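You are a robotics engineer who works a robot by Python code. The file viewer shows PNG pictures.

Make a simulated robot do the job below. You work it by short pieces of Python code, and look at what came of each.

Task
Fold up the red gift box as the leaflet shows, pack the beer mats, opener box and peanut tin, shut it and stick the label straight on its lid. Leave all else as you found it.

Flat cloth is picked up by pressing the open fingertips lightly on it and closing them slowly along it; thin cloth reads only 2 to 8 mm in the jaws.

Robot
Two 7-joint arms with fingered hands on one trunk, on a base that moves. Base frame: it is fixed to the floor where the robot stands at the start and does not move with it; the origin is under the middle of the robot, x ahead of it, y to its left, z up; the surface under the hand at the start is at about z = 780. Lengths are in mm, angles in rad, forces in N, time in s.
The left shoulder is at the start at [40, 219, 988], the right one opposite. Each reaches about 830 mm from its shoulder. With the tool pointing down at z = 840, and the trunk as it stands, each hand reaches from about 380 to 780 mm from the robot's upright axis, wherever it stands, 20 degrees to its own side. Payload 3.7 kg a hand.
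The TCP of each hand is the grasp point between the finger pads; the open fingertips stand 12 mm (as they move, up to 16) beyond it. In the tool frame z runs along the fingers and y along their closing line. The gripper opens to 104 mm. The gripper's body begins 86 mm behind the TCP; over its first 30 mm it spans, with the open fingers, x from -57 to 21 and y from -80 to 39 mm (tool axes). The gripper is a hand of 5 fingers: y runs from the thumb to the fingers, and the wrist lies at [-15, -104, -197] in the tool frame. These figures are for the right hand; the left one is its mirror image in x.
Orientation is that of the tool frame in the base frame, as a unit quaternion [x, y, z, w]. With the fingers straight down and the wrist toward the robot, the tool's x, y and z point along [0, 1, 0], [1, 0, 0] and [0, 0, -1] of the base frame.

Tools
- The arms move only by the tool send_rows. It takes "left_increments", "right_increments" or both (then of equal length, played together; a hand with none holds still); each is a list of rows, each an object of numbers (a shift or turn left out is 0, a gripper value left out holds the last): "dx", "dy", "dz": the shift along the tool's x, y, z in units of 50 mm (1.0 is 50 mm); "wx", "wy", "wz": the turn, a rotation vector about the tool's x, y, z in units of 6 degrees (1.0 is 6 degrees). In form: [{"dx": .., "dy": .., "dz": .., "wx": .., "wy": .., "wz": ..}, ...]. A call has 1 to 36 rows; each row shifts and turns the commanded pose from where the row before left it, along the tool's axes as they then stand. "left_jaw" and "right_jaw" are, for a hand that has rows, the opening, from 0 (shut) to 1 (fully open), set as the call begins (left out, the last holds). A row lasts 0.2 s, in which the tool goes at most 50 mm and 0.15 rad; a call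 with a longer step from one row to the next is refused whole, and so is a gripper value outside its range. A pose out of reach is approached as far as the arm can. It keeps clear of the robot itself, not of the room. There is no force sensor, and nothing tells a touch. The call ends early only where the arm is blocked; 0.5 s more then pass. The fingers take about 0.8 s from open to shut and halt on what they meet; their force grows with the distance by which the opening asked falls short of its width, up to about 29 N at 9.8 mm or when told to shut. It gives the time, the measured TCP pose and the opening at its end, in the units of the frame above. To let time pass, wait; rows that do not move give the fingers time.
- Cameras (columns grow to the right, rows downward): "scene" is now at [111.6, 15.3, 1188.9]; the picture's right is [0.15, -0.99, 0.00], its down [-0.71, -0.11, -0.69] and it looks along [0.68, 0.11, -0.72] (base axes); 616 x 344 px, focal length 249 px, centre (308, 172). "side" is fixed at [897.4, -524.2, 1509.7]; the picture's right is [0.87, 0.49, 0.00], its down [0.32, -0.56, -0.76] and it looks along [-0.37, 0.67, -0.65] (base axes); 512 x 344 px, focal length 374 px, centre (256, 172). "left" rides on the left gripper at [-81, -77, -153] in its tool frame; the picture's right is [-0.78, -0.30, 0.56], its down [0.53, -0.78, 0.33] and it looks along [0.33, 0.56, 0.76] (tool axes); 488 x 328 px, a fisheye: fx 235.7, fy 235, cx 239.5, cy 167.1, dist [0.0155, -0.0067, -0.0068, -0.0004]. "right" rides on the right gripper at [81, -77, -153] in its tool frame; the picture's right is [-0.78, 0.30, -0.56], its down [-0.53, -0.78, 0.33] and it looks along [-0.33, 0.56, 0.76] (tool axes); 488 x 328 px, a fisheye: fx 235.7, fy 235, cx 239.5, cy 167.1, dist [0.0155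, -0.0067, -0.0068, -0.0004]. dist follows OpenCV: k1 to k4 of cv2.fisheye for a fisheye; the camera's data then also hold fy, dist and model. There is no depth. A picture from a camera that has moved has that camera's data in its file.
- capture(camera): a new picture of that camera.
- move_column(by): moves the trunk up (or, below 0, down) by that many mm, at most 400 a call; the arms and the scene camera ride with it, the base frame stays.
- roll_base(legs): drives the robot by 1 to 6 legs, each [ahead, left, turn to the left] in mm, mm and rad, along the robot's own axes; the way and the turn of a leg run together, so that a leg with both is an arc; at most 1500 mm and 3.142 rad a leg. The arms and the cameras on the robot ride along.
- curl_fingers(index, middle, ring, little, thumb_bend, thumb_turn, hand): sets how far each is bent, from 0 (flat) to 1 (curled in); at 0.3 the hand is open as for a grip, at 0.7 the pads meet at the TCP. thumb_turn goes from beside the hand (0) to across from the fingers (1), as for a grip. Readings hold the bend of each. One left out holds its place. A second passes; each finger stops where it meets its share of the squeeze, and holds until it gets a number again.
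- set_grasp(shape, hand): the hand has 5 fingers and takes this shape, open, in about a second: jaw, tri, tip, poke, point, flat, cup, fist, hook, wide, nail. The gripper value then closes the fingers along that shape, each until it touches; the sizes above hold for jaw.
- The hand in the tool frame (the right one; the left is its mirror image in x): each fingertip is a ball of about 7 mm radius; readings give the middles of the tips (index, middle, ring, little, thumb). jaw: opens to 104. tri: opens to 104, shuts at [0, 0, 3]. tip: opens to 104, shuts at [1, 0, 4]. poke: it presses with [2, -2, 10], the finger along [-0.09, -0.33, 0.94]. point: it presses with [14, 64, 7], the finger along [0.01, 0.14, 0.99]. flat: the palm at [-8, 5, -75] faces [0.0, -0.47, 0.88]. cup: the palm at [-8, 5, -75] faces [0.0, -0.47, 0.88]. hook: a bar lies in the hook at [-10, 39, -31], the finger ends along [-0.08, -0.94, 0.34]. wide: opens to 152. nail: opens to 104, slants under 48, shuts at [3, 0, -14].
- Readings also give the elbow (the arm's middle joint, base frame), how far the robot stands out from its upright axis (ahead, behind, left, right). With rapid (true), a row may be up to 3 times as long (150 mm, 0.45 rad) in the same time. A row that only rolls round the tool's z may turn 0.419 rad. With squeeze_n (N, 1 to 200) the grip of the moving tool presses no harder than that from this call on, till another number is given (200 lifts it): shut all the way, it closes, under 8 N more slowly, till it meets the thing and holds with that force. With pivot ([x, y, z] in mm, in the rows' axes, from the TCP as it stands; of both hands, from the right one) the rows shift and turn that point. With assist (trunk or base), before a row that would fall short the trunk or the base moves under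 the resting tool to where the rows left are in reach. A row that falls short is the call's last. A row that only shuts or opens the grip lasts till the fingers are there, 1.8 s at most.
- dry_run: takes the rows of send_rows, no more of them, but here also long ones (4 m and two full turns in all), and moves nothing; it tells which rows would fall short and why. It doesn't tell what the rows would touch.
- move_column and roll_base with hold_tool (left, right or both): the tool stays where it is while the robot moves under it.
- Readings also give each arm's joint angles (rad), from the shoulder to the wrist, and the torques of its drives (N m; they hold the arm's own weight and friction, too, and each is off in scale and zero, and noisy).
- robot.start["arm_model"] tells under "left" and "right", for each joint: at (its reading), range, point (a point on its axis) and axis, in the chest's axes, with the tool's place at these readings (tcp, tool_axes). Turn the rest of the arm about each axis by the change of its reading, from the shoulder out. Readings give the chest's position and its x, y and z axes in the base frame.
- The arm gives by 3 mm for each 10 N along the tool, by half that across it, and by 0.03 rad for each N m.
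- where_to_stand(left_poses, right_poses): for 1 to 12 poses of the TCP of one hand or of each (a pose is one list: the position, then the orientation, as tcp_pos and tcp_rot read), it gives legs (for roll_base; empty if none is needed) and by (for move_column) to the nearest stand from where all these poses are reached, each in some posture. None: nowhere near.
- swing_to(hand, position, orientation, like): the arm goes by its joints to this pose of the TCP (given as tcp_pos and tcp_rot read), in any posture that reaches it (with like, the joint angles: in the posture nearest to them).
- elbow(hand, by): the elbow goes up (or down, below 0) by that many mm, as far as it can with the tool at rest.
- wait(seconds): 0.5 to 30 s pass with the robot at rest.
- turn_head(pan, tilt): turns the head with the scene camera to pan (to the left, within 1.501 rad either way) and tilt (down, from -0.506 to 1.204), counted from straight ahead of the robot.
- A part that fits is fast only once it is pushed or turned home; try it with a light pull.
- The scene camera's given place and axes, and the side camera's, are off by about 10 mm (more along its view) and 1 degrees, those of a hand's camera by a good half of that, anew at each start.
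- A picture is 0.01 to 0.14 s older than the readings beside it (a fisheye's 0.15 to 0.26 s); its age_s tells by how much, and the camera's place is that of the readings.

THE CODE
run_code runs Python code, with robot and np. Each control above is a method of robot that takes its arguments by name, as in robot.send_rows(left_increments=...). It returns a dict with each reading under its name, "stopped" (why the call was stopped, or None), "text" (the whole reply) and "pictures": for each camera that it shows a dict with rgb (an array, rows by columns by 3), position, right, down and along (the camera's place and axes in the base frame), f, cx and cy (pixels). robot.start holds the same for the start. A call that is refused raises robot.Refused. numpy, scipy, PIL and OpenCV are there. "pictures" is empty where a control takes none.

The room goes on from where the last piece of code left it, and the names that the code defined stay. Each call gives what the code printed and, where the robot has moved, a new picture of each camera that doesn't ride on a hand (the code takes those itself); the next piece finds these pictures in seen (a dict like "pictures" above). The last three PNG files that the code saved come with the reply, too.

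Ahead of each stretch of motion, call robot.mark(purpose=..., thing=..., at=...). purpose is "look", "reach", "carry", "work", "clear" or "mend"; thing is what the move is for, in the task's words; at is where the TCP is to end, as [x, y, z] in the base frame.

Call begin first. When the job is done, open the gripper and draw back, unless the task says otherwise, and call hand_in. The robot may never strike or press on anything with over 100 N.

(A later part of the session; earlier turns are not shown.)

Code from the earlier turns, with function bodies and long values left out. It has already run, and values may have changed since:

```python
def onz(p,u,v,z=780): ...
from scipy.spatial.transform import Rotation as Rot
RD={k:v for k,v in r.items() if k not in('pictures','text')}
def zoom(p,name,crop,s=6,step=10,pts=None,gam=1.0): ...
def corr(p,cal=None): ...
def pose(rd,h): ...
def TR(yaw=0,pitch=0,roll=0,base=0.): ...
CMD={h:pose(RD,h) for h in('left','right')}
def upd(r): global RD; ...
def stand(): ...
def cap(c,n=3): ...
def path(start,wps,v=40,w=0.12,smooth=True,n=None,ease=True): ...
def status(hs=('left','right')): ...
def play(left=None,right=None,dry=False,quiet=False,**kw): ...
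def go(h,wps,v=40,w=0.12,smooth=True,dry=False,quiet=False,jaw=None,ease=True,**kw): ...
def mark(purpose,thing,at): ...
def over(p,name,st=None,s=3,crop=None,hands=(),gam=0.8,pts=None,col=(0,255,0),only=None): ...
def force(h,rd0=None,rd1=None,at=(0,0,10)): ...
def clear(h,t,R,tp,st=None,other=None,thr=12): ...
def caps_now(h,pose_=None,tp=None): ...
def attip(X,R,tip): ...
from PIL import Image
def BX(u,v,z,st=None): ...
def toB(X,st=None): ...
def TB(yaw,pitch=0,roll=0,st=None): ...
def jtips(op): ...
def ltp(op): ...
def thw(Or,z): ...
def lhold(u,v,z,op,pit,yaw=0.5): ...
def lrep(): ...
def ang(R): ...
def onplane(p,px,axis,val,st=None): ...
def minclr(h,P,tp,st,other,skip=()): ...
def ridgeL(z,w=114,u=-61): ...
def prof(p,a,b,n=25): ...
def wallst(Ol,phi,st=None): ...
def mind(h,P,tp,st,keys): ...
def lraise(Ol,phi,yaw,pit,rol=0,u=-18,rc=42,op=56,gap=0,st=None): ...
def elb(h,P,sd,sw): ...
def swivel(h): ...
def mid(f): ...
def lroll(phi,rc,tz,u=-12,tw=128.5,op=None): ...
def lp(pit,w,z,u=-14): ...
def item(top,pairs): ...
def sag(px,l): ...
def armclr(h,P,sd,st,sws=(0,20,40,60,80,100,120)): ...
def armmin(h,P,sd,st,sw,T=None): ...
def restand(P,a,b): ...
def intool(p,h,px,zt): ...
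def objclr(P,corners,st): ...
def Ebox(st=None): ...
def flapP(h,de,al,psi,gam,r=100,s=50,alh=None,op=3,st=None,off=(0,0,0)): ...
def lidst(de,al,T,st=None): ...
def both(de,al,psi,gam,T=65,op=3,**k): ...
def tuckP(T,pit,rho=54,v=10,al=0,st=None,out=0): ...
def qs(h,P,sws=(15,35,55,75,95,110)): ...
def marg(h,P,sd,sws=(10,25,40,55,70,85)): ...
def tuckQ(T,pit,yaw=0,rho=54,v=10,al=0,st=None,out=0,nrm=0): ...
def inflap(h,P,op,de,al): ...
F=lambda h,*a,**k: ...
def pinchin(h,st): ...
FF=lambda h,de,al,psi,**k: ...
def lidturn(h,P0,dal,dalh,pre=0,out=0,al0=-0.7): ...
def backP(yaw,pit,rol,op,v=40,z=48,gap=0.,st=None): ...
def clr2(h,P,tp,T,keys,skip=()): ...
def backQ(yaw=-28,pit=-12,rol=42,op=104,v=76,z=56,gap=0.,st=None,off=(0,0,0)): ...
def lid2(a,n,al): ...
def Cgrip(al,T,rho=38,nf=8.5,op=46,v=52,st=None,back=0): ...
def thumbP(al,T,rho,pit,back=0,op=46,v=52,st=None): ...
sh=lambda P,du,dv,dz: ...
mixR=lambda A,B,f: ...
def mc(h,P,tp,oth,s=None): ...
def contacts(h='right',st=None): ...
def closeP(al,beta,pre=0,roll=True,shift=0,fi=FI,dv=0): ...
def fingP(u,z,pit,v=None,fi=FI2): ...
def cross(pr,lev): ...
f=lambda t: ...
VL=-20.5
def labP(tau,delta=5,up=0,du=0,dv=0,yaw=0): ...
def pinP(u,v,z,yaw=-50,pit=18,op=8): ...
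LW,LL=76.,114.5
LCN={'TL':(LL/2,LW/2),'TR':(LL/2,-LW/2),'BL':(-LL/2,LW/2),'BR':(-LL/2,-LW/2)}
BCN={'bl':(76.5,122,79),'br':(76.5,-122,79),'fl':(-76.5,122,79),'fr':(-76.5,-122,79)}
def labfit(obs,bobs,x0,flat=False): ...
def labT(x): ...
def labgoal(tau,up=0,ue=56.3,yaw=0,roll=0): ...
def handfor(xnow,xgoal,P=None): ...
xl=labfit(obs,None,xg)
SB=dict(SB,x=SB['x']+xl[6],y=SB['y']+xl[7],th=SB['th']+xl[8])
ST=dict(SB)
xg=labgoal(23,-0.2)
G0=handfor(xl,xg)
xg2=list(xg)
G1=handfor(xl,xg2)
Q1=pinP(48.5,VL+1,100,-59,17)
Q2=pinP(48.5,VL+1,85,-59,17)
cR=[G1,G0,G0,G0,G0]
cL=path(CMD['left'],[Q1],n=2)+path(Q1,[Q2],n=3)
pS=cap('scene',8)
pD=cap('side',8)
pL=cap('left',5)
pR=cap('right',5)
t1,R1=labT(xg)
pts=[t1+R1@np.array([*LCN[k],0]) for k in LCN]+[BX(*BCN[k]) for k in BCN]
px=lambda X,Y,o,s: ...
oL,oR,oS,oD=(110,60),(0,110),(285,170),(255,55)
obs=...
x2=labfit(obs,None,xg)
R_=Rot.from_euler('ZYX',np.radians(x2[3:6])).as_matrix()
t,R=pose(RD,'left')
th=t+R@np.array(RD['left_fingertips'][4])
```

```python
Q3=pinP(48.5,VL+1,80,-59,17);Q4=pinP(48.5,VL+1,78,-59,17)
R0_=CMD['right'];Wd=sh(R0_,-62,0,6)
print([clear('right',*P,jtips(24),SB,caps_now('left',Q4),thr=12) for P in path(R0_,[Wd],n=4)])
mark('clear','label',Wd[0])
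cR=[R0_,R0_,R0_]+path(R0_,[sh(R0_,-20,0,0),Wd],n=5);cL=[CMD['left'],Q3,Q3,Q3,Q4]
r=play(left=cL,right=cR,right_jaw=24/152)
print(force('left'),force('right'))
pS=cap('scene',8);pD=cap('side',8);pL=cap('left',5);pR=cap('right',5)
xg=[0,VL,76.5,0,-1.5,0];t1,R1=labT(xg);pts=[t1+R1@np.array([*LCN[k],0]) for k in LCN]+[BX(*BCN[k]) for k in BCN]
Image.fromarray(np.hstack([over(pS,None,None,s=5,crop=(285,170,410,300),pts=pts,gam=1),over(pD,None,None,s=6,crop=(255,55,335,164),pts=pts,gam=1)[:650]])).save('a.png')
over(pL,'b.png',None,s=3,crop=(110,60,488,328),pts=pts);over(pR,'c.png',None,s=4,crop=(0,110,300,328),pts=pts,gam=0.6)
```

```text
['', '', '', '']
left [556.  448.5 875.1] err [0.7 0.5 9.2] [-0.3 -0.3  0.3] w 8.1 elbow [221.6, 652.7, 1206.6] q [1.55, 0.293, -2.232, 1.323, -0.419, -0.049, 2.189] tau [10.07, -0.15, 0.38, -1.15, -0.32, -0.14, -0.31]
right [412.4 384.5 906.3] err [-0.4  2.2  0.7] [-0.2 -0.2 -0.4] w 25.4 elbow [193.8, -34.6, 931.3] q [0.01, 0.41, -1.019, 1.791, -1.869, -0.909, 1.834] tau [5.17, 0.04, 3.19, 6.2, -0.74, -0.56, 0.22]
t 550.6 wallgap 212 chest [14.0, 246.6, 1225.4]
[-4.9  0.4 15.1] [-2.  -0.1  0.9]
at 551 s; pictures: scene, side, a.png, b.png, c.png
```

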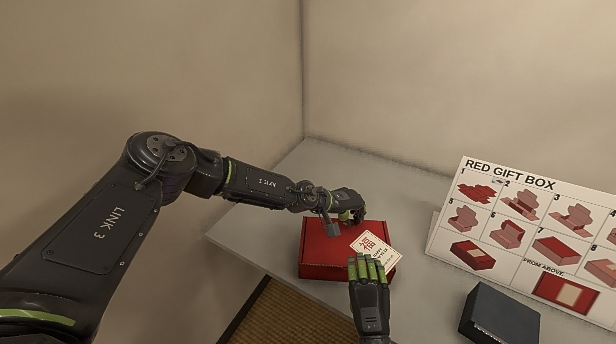

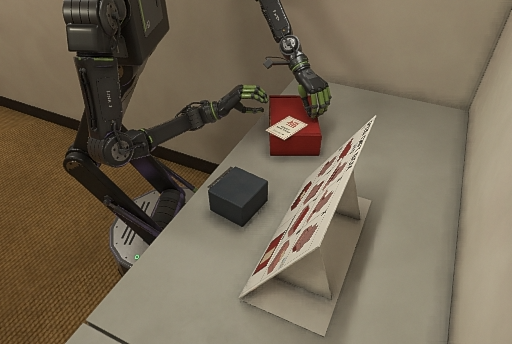

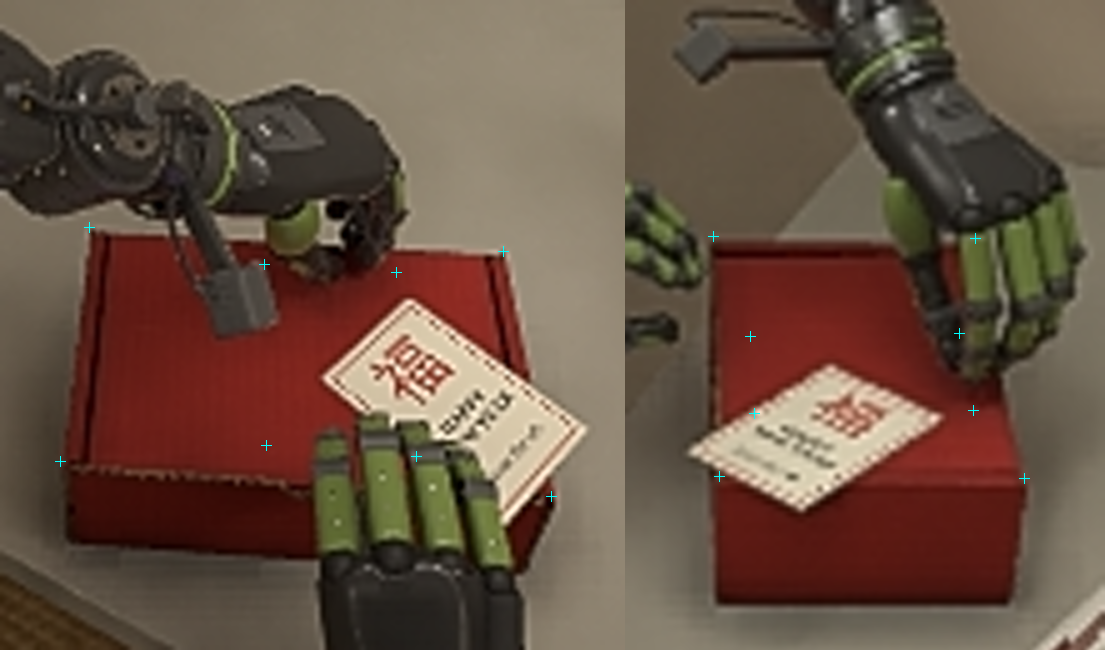

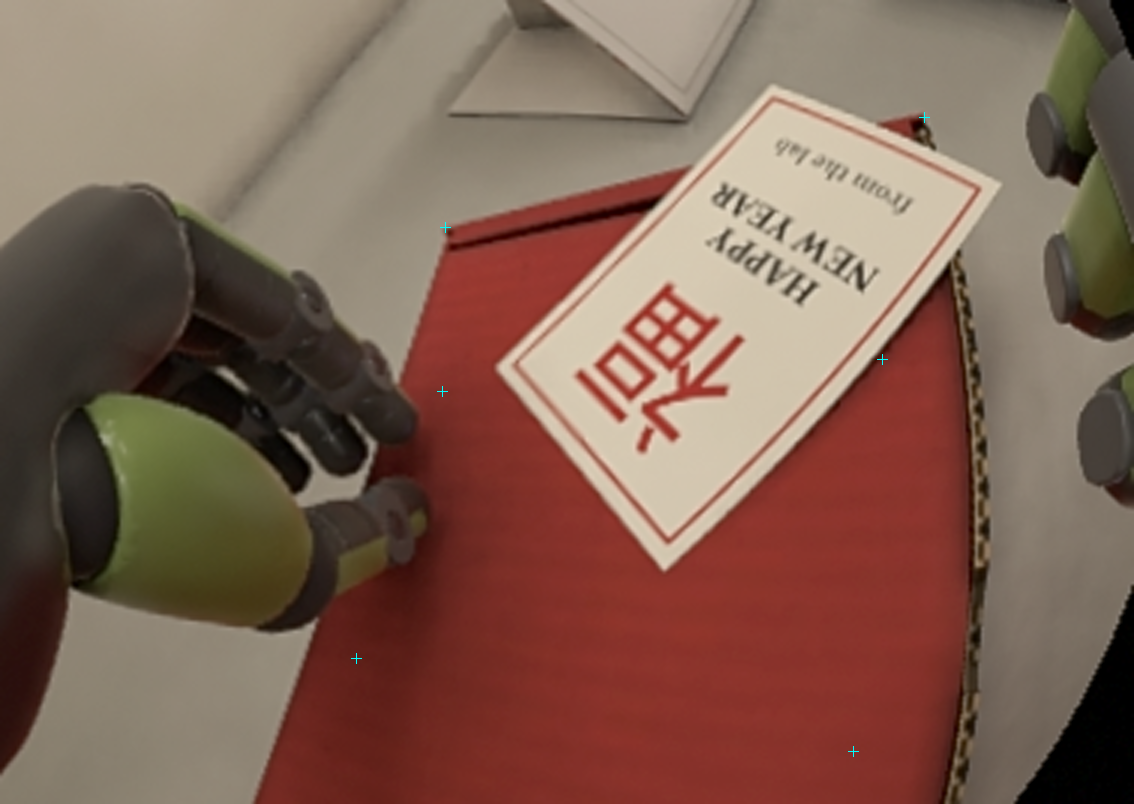

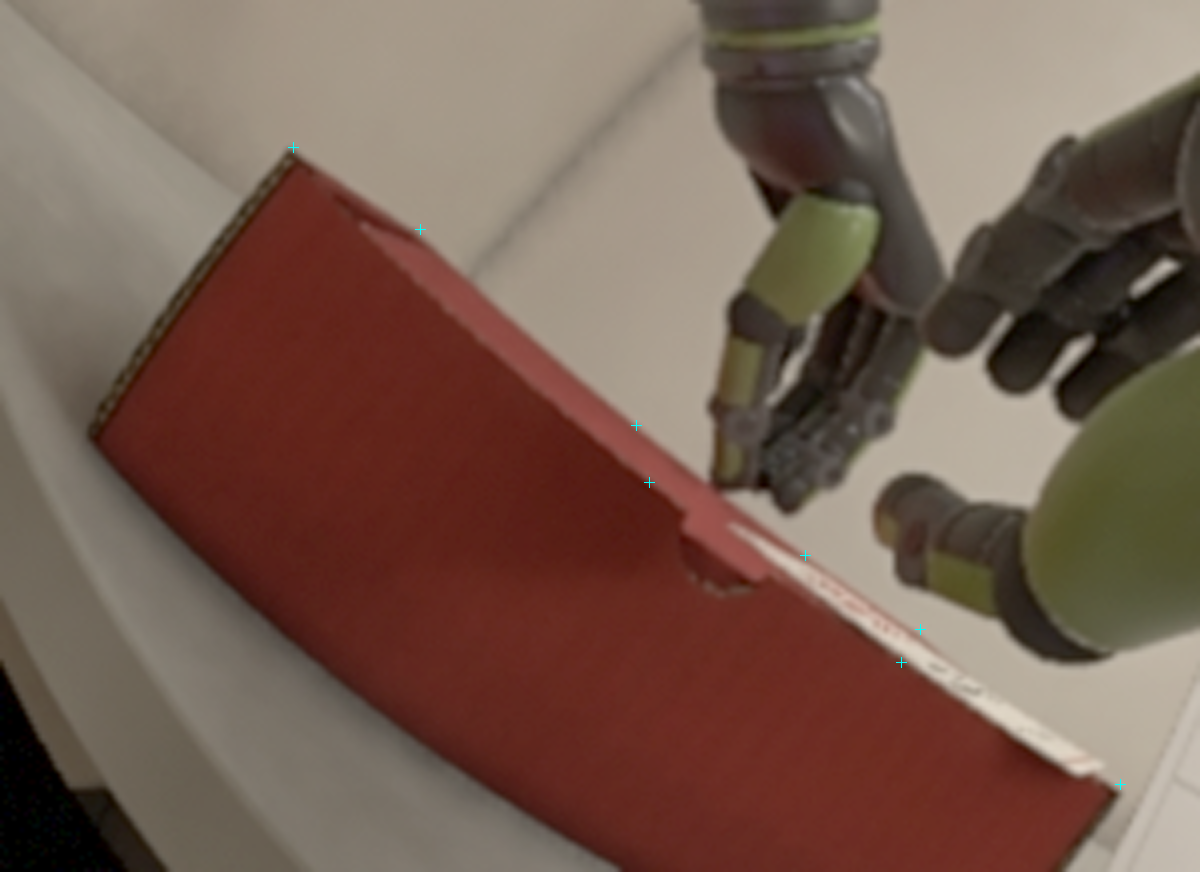

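```python
obs=[(pL,{'TL':px(665,572,oL,3),'TR':px(496,369,oL,3),'BL':px(1002,184,oL,3),'BR':px(772,84,oL,3),'br':px(446,231,oL,3),'fr':px(924,114,oL,3)}),
     (pR,{'TL':px(727,525,oR,4),'BL':px(1080,778,oR,4),'fl':px(293,152,oR,4),'bl':px(420,233,oR,4),'fr':px(1120,790,oR,4)}),
     (pS,{'TL':px(320,378,oS,5),'TR':px(408,297,oS,5),'BR':px(588,428,oS,5),'br':px(507,254,oS,5),'fl':px(62,467,oS,5),'bl':px(94,232,oS,5)}),
     (pD,{'TL':px(830-625,363,oD,6),'TR':px(944-625,416,oD,6),'BR':px(803-625,512,oD,6),'BL':px(687-625,451,oD,6),'br':px(398,483,oD,6),'fr':px(86,483,oD,6)})]
x3=labfit(obs,None,[-30,-85,79,45,2,0]);R_=Rot.from_euler('ZYX',np.radians(x3[3:6])).as_matrix();print({k:(x3[:3]+R_@np.array([*LCN[k],0])).round(1).tolist() for k in LCN})
t,R=pose(RD,'left');print([toB(t+R@np.array(q)).round(1).tolist() for q in RD['left_fingertips']],RD['left_fingertips'])
pR=cap('right',10);zoom(pR,'a.png',(165,215,300,328),9,0,gam=0.6);pL=cap('left',10);zoom(pL,'b.png',(340,75,470,180),9,0,gam=0.7)
```

```text
centre [-24.7 -79.9  77.9] yaw,tilt,roll [47.1  0.7 -1.2] box d [-0.1 -1.2  0.3] rms 0.51
{'TL': [-13.7, -12.1, 76.4], 'TR': [42.1, -63.8, 78.0], 'BL': [-91.5, -96.0, 77.8], 'BR': [-35.8, -147.7, 79.4]}
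[[55.9, -42.1, 93.1], [69.9, -31.8, 93.1], [85.6, -24.2, 96.3], [96.9, -14.6, 109.2], [48.9, -19.7, 87.2]] [[-6.0, 11.5, 3.9], [11.3, 10.0, 3.5], [28.6, 12.6, 0.9], [43.3, 14.1, -12.1], [-0.4, -12.0, 2.9]]
at 551 s; pictures: a.png, b.png
```

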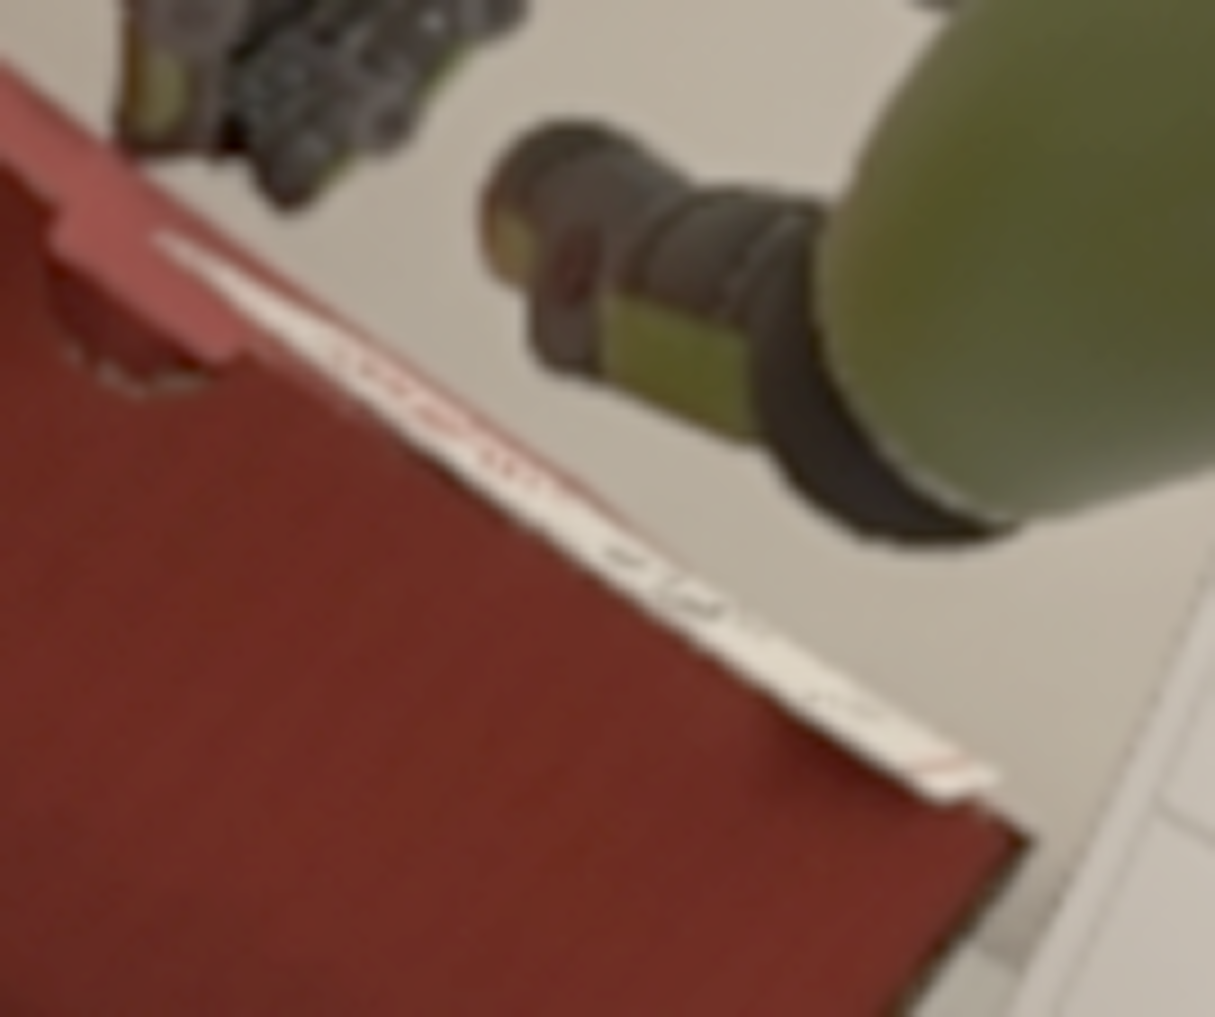

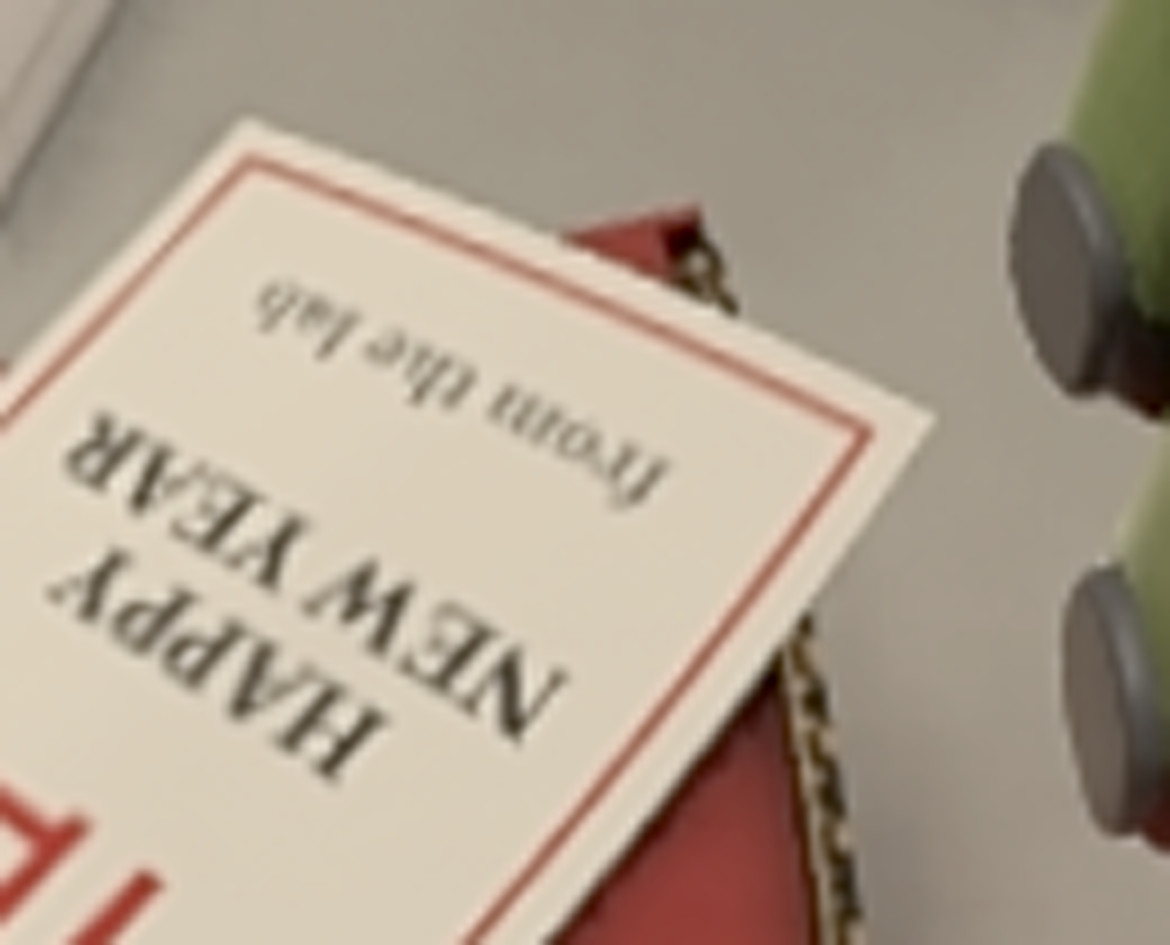

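```python
SB=dict(SB,x=SB['x']+x3[6],y=SB['y']+x3[7],th=SB['th']+x3[8]);ST=dict(SB);ub=Ebox(ST)[:,0];vb=Ebox(ST)[:,1];sd=stand()
def edgeP(x,s=12,zt=1.5,pit=0):
    t,R=labT(x);return attip(t+R@np.array([-LL/2+s,0,0]),R@TR(-90,pit,0),[0,0,zt])
xn=np.array([-24.7,-79.9,78.2,47.1,0.7,-1.2]);Pk=edgeP(xn)
for op in(104,90,76): print(op,[toB(Pk[0]+Pk[1]@q).round().tolist() for q in ltp(op)],clear('left',*Pk,ltp(op),SB,thr=10))
print('pick',marg('left',Pk,sd,sws=(40,60,80,100,120,140))[:30],armclr('left',Pk,sd,SB,sws=(60,90,120)))
for pit in(0,10):
    Pl=edgeP([0,VL,82,0,5,0],pit=pit);print('place',pit,marg('left',Pl,sd,sws=(40,60,80,100,120,140))[:30],armclr('left',Pl,sd,SB,sws=(60,90,120)))
print(swivel('left'),RD['left_joint angles'],[j['range'] for j in robot.start['arm_model']['left']['joints']] if 'joints' in robot.start['arm_model']['left'] else robot.start['arm_model']['left'].keys())
```

```text
104 [[-16.0, -158.0, 79.0], [-5.0, -145.0, 77.0], [8.0, -133.0, 81.0], [15.0, -120.0, 100.0], [-100.0, -72.0, 77.0]] f2/Sr:5 f2/Or:5
90 [[-22.0, -153.0, 78.0], [-10.0, -140.0, 77.0], [2.0, -129.0, 81.0], [11.0, -116.0, 99.0], [-94.0, -77.0, 77.0]] f2/Sr:1 f2/Or:1 f2/Ir:6 ft/F:10
76 [[-27.0, -148.0, 78.0], [-15.0, -136.0, 77.0], [-3.0, -124.0, 81.0], [6.0, -112.0, 98.0], [-89.0, -82.0, 77.0]] f2/Sr:-3 f2/Or:-3 f2/Ir:2 ft/F:5 ft/T:7 ft/L:7 f1/Or:7
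pick 0.43 0.51 0.54 0.50 0.39 0.14 60:163T 90:163T 120:163T
place 0 0.58 0.70 0.75 0.74 0.40  --  60:163L 90:148wall 120:163L
place 10 0.65 0.77 0.83 0.63 0.05 0.06 60:142L 90:130wall 120:142L
123 [1.55, 0.293, -2.232, 1.323, -0.419, -0.049, 2.189] dict_keys(['at', 'range', 'point', 'axis', 'slides', 'tcp', 'tool_axes'])
at 551 s; pictures: none, as the robot has not moved
```

```python
PreK=sh(Pk,0,0,38);RA=(BX(-175,-225,128),TB(0,66,0))
n=8;cL=path(CMD['left'],[sh(CMD['left'],0,0,30),(BX(0,-60,135),mixR(CMD['left'][1],PreK[1],0.5)),PreK],n=n);cR=path(CMD['right'],[sh(CMD['right'],-35,-30,6),RA],n=n)
for a_,b_ in zip(cL,cR): print(toB(a_[0]).round(),mc('left',a_,ltp(90),caps_now('right',b_,jtips(24))),'|',toB(b_[0]).round(),clear('right',*b_,jtips(24),SB,thr=30),marg('right',b_,sd)[:20])
r=play(left=cL,right=cR,dry=True)
```

```text
[ 54. -28.  97.] -5(ft, L) | [-116.  -27.  127.]  0.67 0.68 0.68 0.68 
[ 52. -29. 119.] 18(ft, L) | [-138.  -50.  130.]  0.60 0.60 0.60 0.60 
[ 32. -40. 129.] 31(ft, L) | [-154.  -80.  130.]  0.51 0.54 0.54 0.54 
[ 10. -53. 134.] 39(ft, L) | [-166. -110.  130.]  0.34 0.50 0.50 0.50 
[-11. -69. 135.] 42(ft, L) | [-175. -142.  129.]  0.02 0.47 0.47 0.47 
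[-30. -86. 131.] 39(ft, F) | [-179. -175.  129.]   --  0.13 0.46 0.46 
[ -48. -104.  124.] 34(ft, F) | [-177. -209.  128.]  0.31  --  0.20 0.46 
[ -56. -113.  118.] 33(ft, F) | [-175. -225.  128.] pt/disp:28 ft/disp:29 0.31  --  0.02 0.40 
every row is in reach
left fingertips at the last pose, as now bent (base frame): [[510.0, 312.0, 897.0], [514.0, 328.0, 896.0], [519.0, 345.0, 900.0], [524.0, 359.0, 912.0], [489.0, 323.0, 897.0]]
right fingertips at the last pose, as now bent (base frame): [[455.0, 178.0, 926.0], [463.0, 163.0, 926.0], [467.0, 147.0, 928.0], [466.0, 128.0, 935.0], [443.0, 165.0, 891.0]]
at 551 s; pictures: scene, side
```

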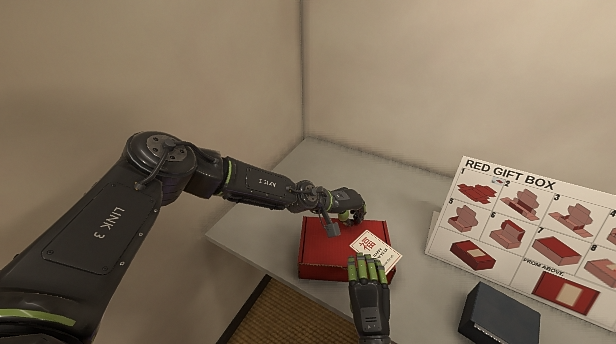

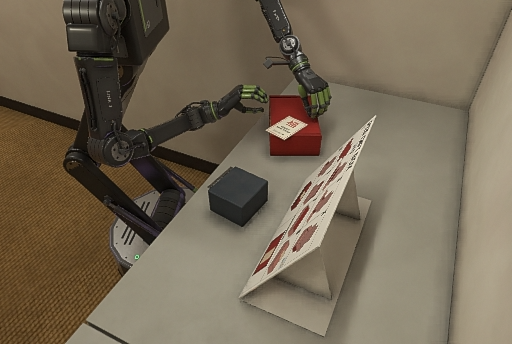

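```python
RA=(BX(-168,-205,130),TB(-22,66,0));cR=path(CMD['right'],[(sh(CMD['right'],-35,-30,6)[0],mixR(CMD['right'][1],RA[1],0.2)),RA],n=n)
print([marg('right',b_,sd)[:20] for b_ in cR[-3:]],clear('right',*RA,jtips(24),SB,caps_now('left',Pk,ltp(104)),thr=60))
mark('mend','label',PreK[0])
r=play(left=cL,right=cR)
r=upd(robot.set_grasp(shape='tri',hand='left'));print(RD['left_fingertips'],RD['left_width'],swivel('left'));status(['left'])
pS=cap('scene',8);pD=cap('side',8);pL=cap('left',6);pR=cap('right',6)
t1,R1=labT(xn);pts=[t1+R1@np.array([*LCN[k],0]) for k in LCN]+[BX(*BCN[k]) for k in BCN]
Image.fromarray(np.hstack([over(pS,None,None,s=5,crop=(290,170,425,300),pts=pts,gam=1),over(pD,None,None,s=6,crop=(245,60,335,169),pts=pts,gam=1)[:650]])).save('a.png')
over(pL,'b.png',None,s=3,crop=(110,60,488,328),pts=pts);over(pR,'c.png',None,s=4,crop=(0,60,300,300),pts=pts,gam=0.7)
```

```text
['0.48 0.48 0.48 0.39 ', '0.47 0.47 0.47 0.44 ', '0.46 0.46 0.46 0.46 '] ft/disp:51 pt/disp:51 palm/o.cam:59 p0/o.cam:60
left [500.5 321.9 900.6] err [1.1 1.2 0.3] [ 0.1 -0.   0.1] w 7.9 elbow [267.4, 490.0, 1330.9] q [1.969, -0.265, -2.548, 1.567, 0.766, -0.34, 2.009] tau [13.71, 3.85, 2.56, -3.1, -0.37, -0.3, -0.02]
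right [445.4 186.4 913.2] err [0.9 0.  0.7] [-0.  -0.3 -0.2] w 25.4 elbow [141.3, -123.7, 970.4] q [-0.311, 0.621, -0.764, 2.056, -1.691, -1.243, 1.843] tau [1.18, 2.87, 2.81, 6.25, -1.18, -0.53, 0.1]
t 553.2 wallgap 377 chest [16.9, 246.2, 1225.0]
[[-8.7, 57.0, 3.3], [8.6, 55.1, 5.3], [24.2, -9.4, -50.9], [36.1, -9.1, -57.5], [-0.2, -56.9, 1.8]] 98.2 147
left [500.6 322.  900.6] err [1.2 1.3 0.3] [-0.  -0.1  0.1] w 98.2 elbow [267.4, 490.0, 1330.9] q [1.969, -0.265, -2.548, 1.567, 0.766, -0.342, 2.009] tau [13.64, 3.52, 2.64, -3.02, -0.33, -0.26, -0.01]
t 554.1 wallgap 377 chest [16.9, 246.2, 1225.0]
at 554 s; pictures: scene, side, a.png, b.png, c.png
```

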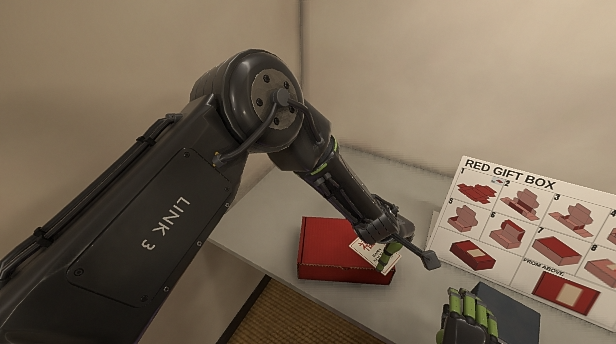

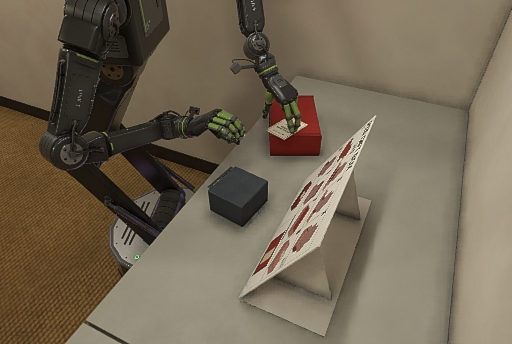

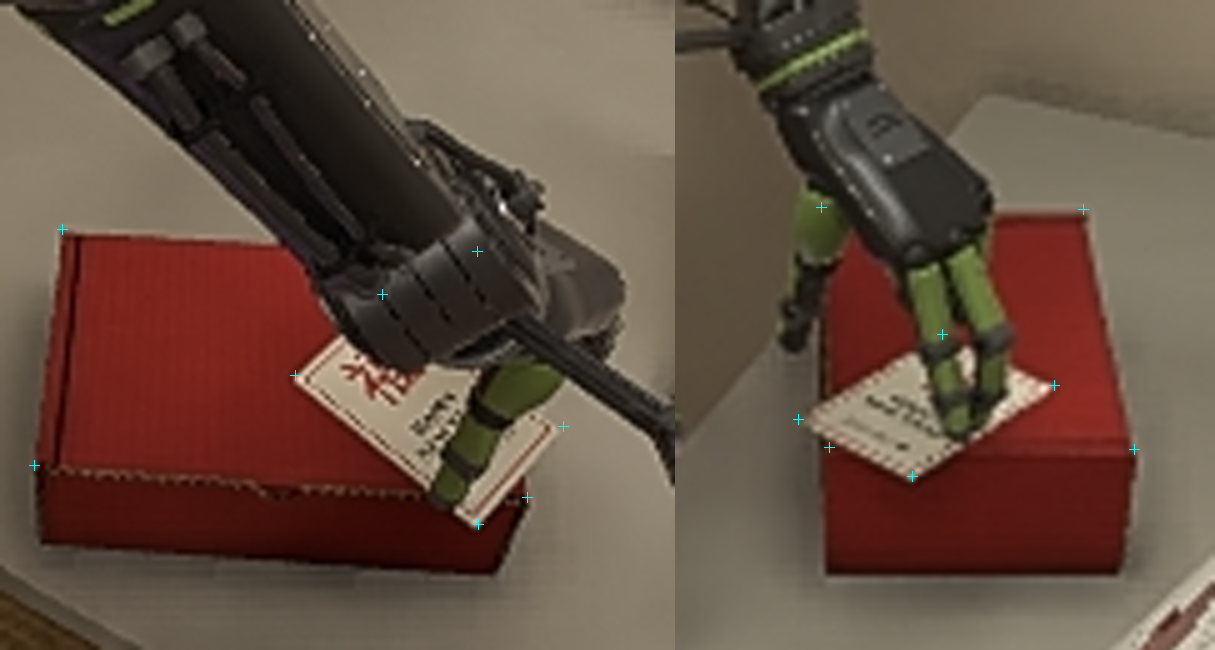

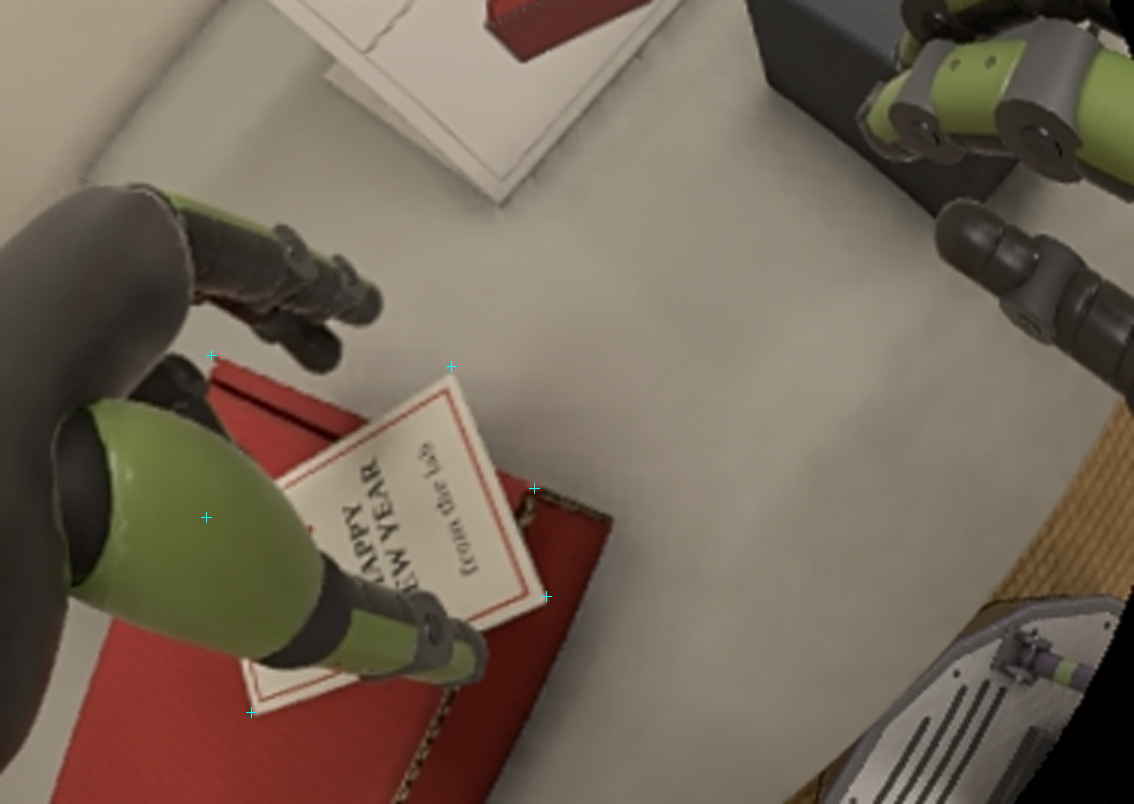

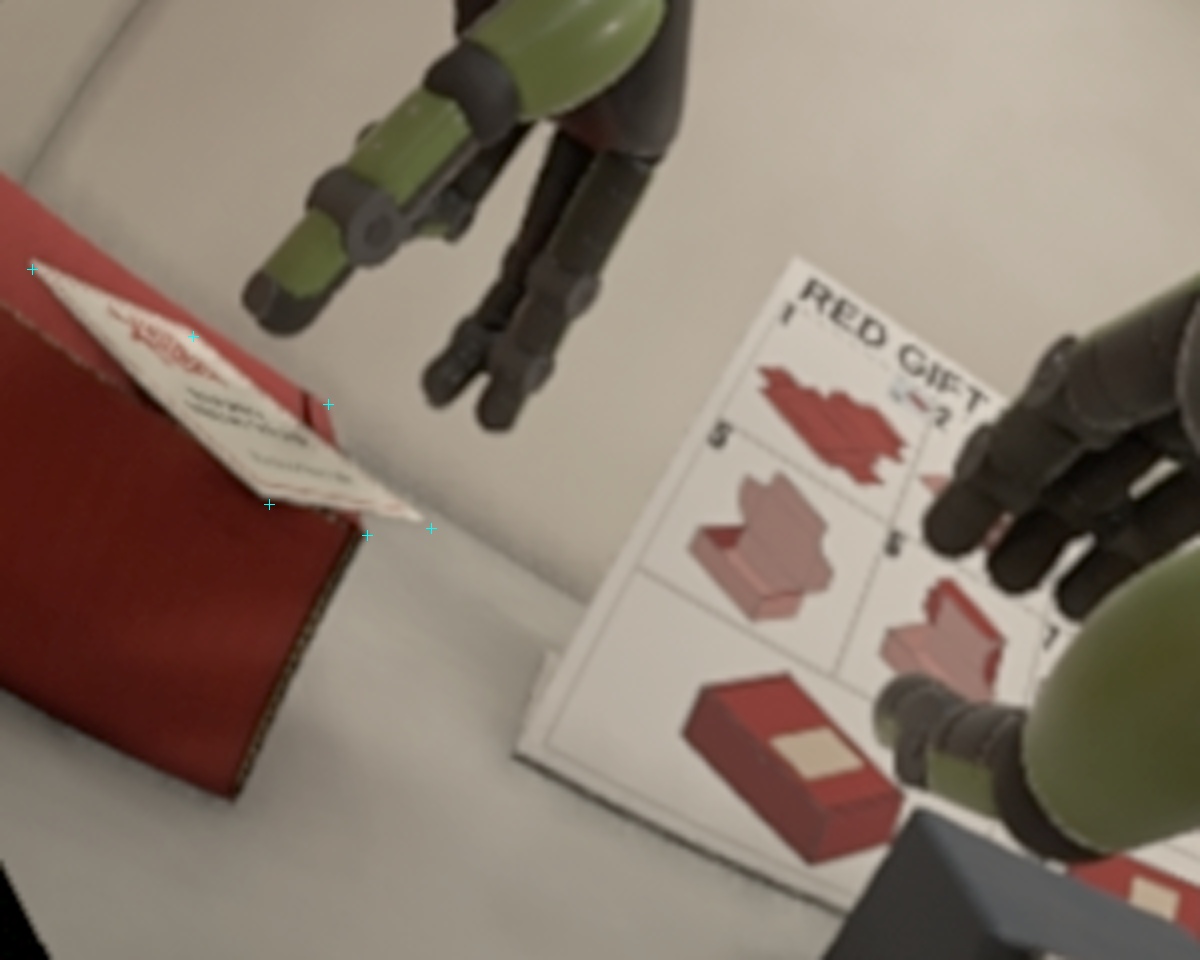

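```python
oR2,oS2,oD2=(0,60),(290,170),(245,60)
obs=[(pL,{'BR':px(454,373,oL,3),'BL':px(548,601,oL,3),'TL':px(254,715,oL,3),'br':px(214,356,oL,3),'fr':px(536,488,oL,3)}),
     (pR,{'TL':px(32,259,oR2,4),'BL':px(266,496,oR2,4),'BR':px(428,522,oR2,4),'fr':px(366,532,oR2,4)}),
     (pS,{'TL':px(294,379,oS2,5),'BL':px(474,528,oS2,5),'BR':px(560,429,oS2,5),'fl':px(36,469,oS2,5),'bl':px(66,233,oS2,5),'fr':px(528,504,oS2,5)}),
     (pD,{'TR':px(1053-675,387,oD2,6),'BR':px(913-675,481,oD2,6),'BL':px(798-675,422,oD2,6),'br':px(1133-675,452,oD2,6),'bl':px(1088-675,213,oD2,6)})]
x4=labfit(obs,None,xn);print(x4[9:].reshape(-1,6).round(1))
cL_=corr(pL)
for k,z_ in(('BR',80),('BL',78.3),('TL',76.5)): print(k,toB(onz(cL_,*obs[0][1][k],781.5+z_)).round(1),toB(labT(xn)[0]+labT(xn)[1]@np.array([*LCN[k],0])).round(1))
t,R=pose(RD,'left');print([toB(t+R@np.array(q)).round(1).tolist() for q in RD['left_fingertips']])
Up=sh(Pk,0,0,24);Hv=edgeP([0,VL,98,0,2,0],s=13)
ps=[Pk]+path(Pk,[Up,Hv],v=20,w=0.1);r=play(left=ps,dry=True)
```

```text
centre [-25.3 -78.4  78.5] yaw,tilt,roll [47.2  0.4 -0.8] box d [ 0.7  0.2 -0.1] rms 0.37
[[ 0.1 -0.   0.  -0.   0.   1.5]
 [-0.1  0.1 -0.  -0.2 -0.2 -0.4]
 [ 0.1 -0.1  0.  -0.   0.   0.6]
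 [ 0.1  0.  -0.   0.   0.1  0.1]]
BR [ -37.4 -146.    79.3] [ -35.8 -147.7   79.7]
BL [-92.4 -95.1  77.8] [-91.5 -96.   78.1]
TL [-14.6 -11.8  76.4] [-13.6 -12.1  76.7]
[[-17.9, -157.8, 116.7], [-7.6, -143.9, 114.4], [-44.8, -87.3, 168.9], [-36.6, -78.6, 175.4], [-95.8, -74.2, 115.5]]
every row is in reach
left fingertips at the last pose, as now bent (base frame): [[485.0, 353.0, 880.0], [500.0, 363.0, 877.0], [484.0, 428.0, 932.0], [495.0, 434.0, 938.0], [438.0, 457.0, 880.0]]
at 554 s; pictures: scene, side
```

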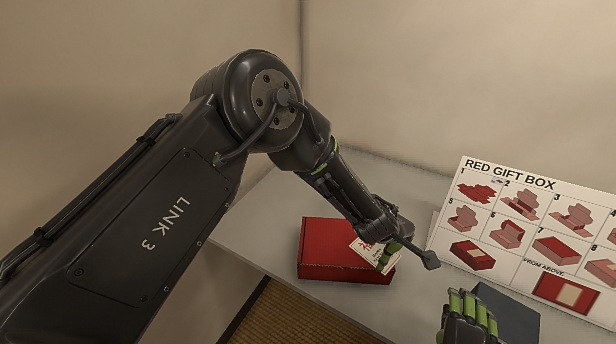

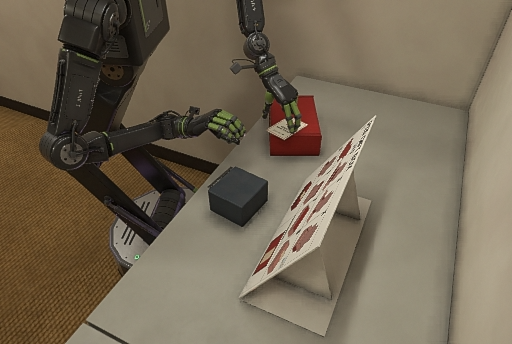

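```python
xn=np.array([-25.0,-78.8,78.4,47.2,0.5,-1.0]);Pk=edgeP(xn,s=12.5,zt=1.2);Pk=(Pk[0]-np.array([0.6,0.6,0]),Pk[1])
mark('mend','label',Pk[0])
r=go('left',[Pk],v=14,w=0.1)
def tipsOnLabel(x):
    t,R=pose(RD,'left');t1,R1=labT(x);X=t+np.array(RD['left_fingertips'])[[0,1,4]]@R.T;print('tips s,w,z',(((X-t1)@R1)+[LL/2,0,0]).round(1).tolist(),'box',[toB(q).round(1).tolist() for q in X])
tipsOnLabel(xn)
pL=cap('left',5);pR=cap('right',5);pD=cap('side',5)
zoom(pL,'a.png',(150,130,350,328),5,0,gam=0.7);zoom(pR,'b.png',(0,100,150,230),7,0,gam=0.7);zoom(pD,'c.png',(250,90,330,160),11,0,gam=0.8)
```

```text
left [499.  322.3 861.5] err [ 0.7  0.9 -0.5] [0.2 0.3 0.1] w 101.8 elbow [274.9, 517.0, 1277.5] q [1.787, -0.188, -2.459, 1.504, 0.777, -0.454, 1.812] tau [14.76, 2.38, 3.18, -2.04, -0.37, -0.04, -0.05]
t 555.4 wallgap 351 chest [17.3, 244.9, 1226.9]
tips s,w,z [[3.0, -57.9, -2.1], [22.1, -59.0, -3.7], [13.0, 60.2, -0.0]] box [[-19.4, -157.9, 77.8], [-5.5, -144.7, 76.0], [-99.3, -70.4, 77.7]]
at 555 s; pictures: scene, side, a.png, b.png, c.png
```

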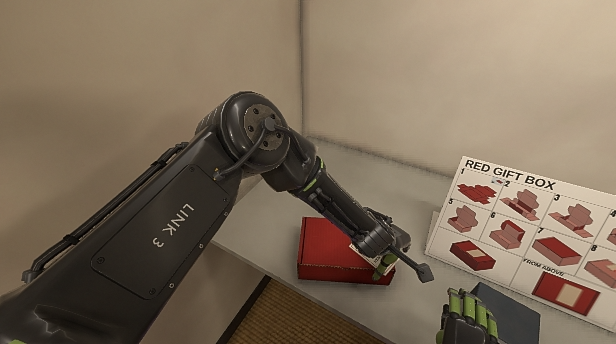

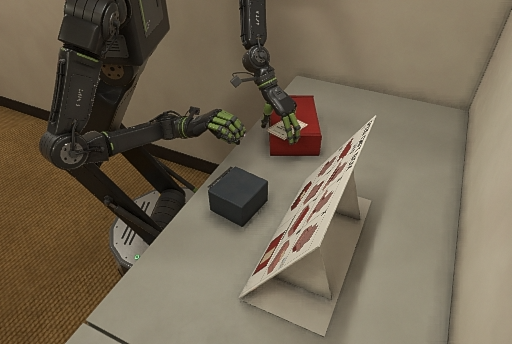

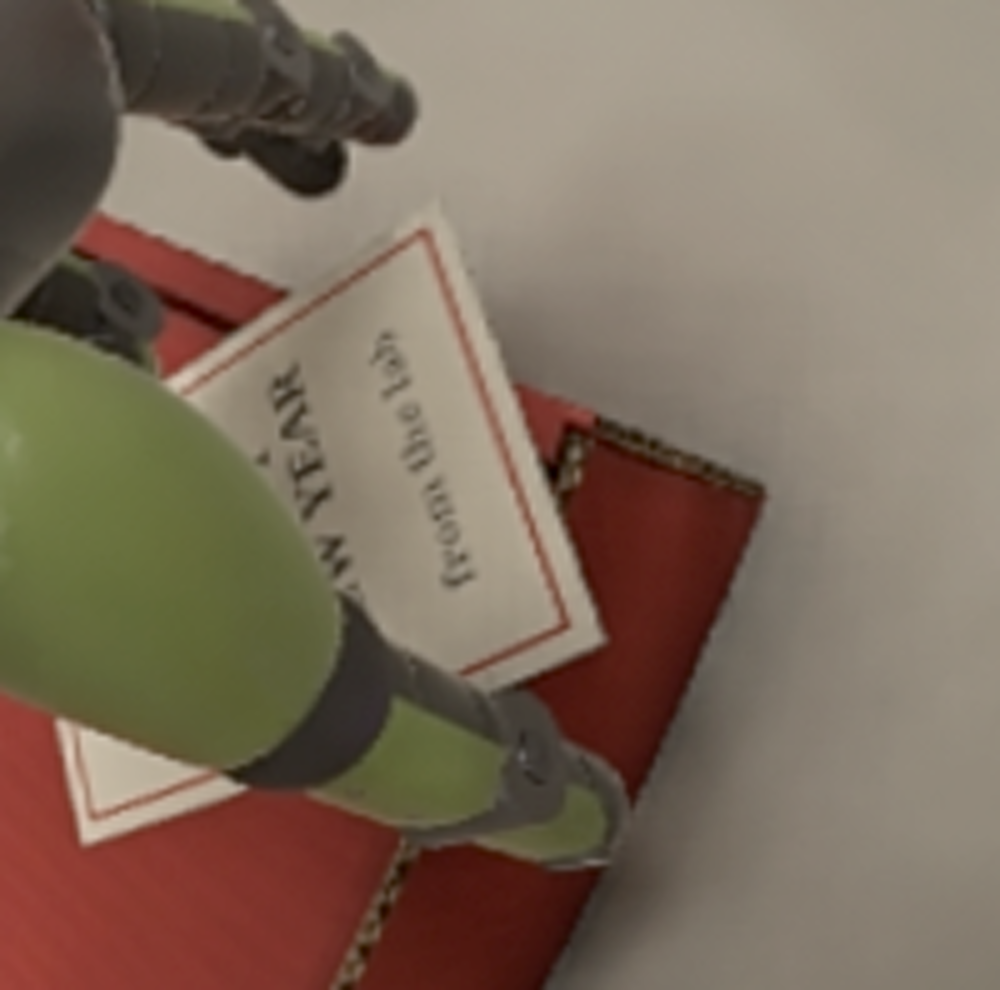

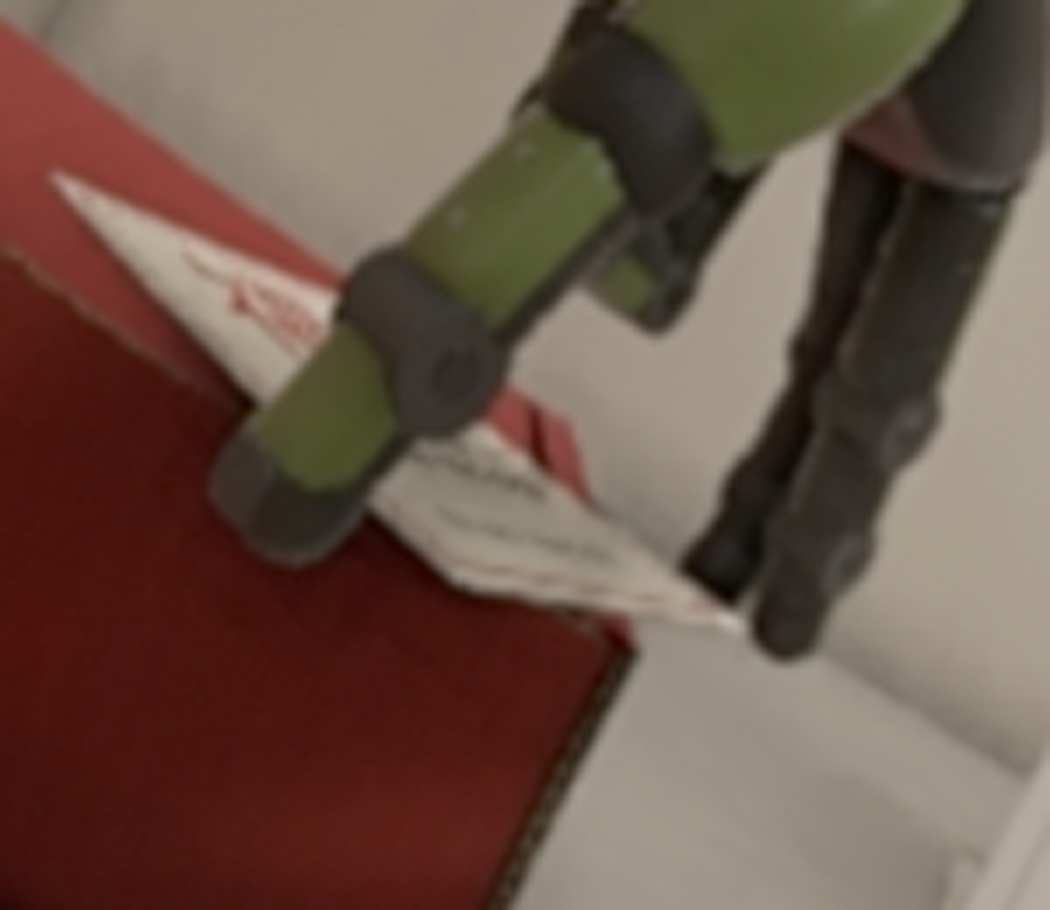

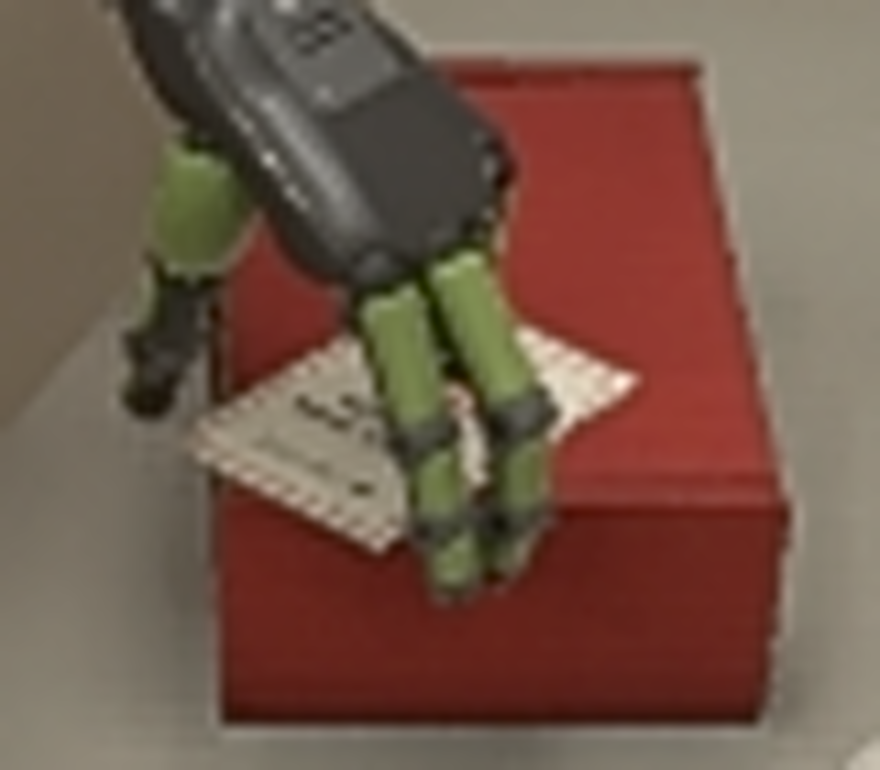

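```python
r=play(left=[CMD['left']],left_jaw=0.0,squeeze_n=4)
tipsOnLabel(xn);print(RD['left_fingertips'])
pL=cap('left',5);pR=cap('right',5);pD=cap('side',5)
zoom(pL,'a.png',(150,130,350,328),5,0,gam=0.7);zoom(pR,'b.png',(0,100,150,230),7,0,gam=0.7);zoom(pD,'c.png',(250,90,330,160),11,0,gam=0.8)
```

```text
left [499.3 322.2 862.7] err [1.  0.8 0.7] [0.1 0.2 0.1] w 71.3 elbow [274.7, 514.6, 1282.0] q [1.789, -0.188, -2.459, 1.504, 0.777, -0.454, 1.812] tau [14.13, 1.56, 3.52, -2.62, -0.44, -0.14, 0.02]
t 556.9 wallgap 353 chest [17.1, 244.7, 1226.7]
tips s,w,z [[4.2, -40.4, -2.1], [20.9, -40.3, -2.5], [12.4, 46.5, -0.6]] box [[-31.4, -145.2, 77.5], [-20.2, -132.9, 77.0], [-89.6, -80.1, 77.4]]
[[-8.7, 40.0, 3.8], [8.0, 39.9, 4.2], [25.1, -6.6, -55.0], [37.3, -8.6, -61.4], [-0.3, -46.9, 2.6]]
at 557 s; pictures: scene, side, a.png, b.png, c.png
```

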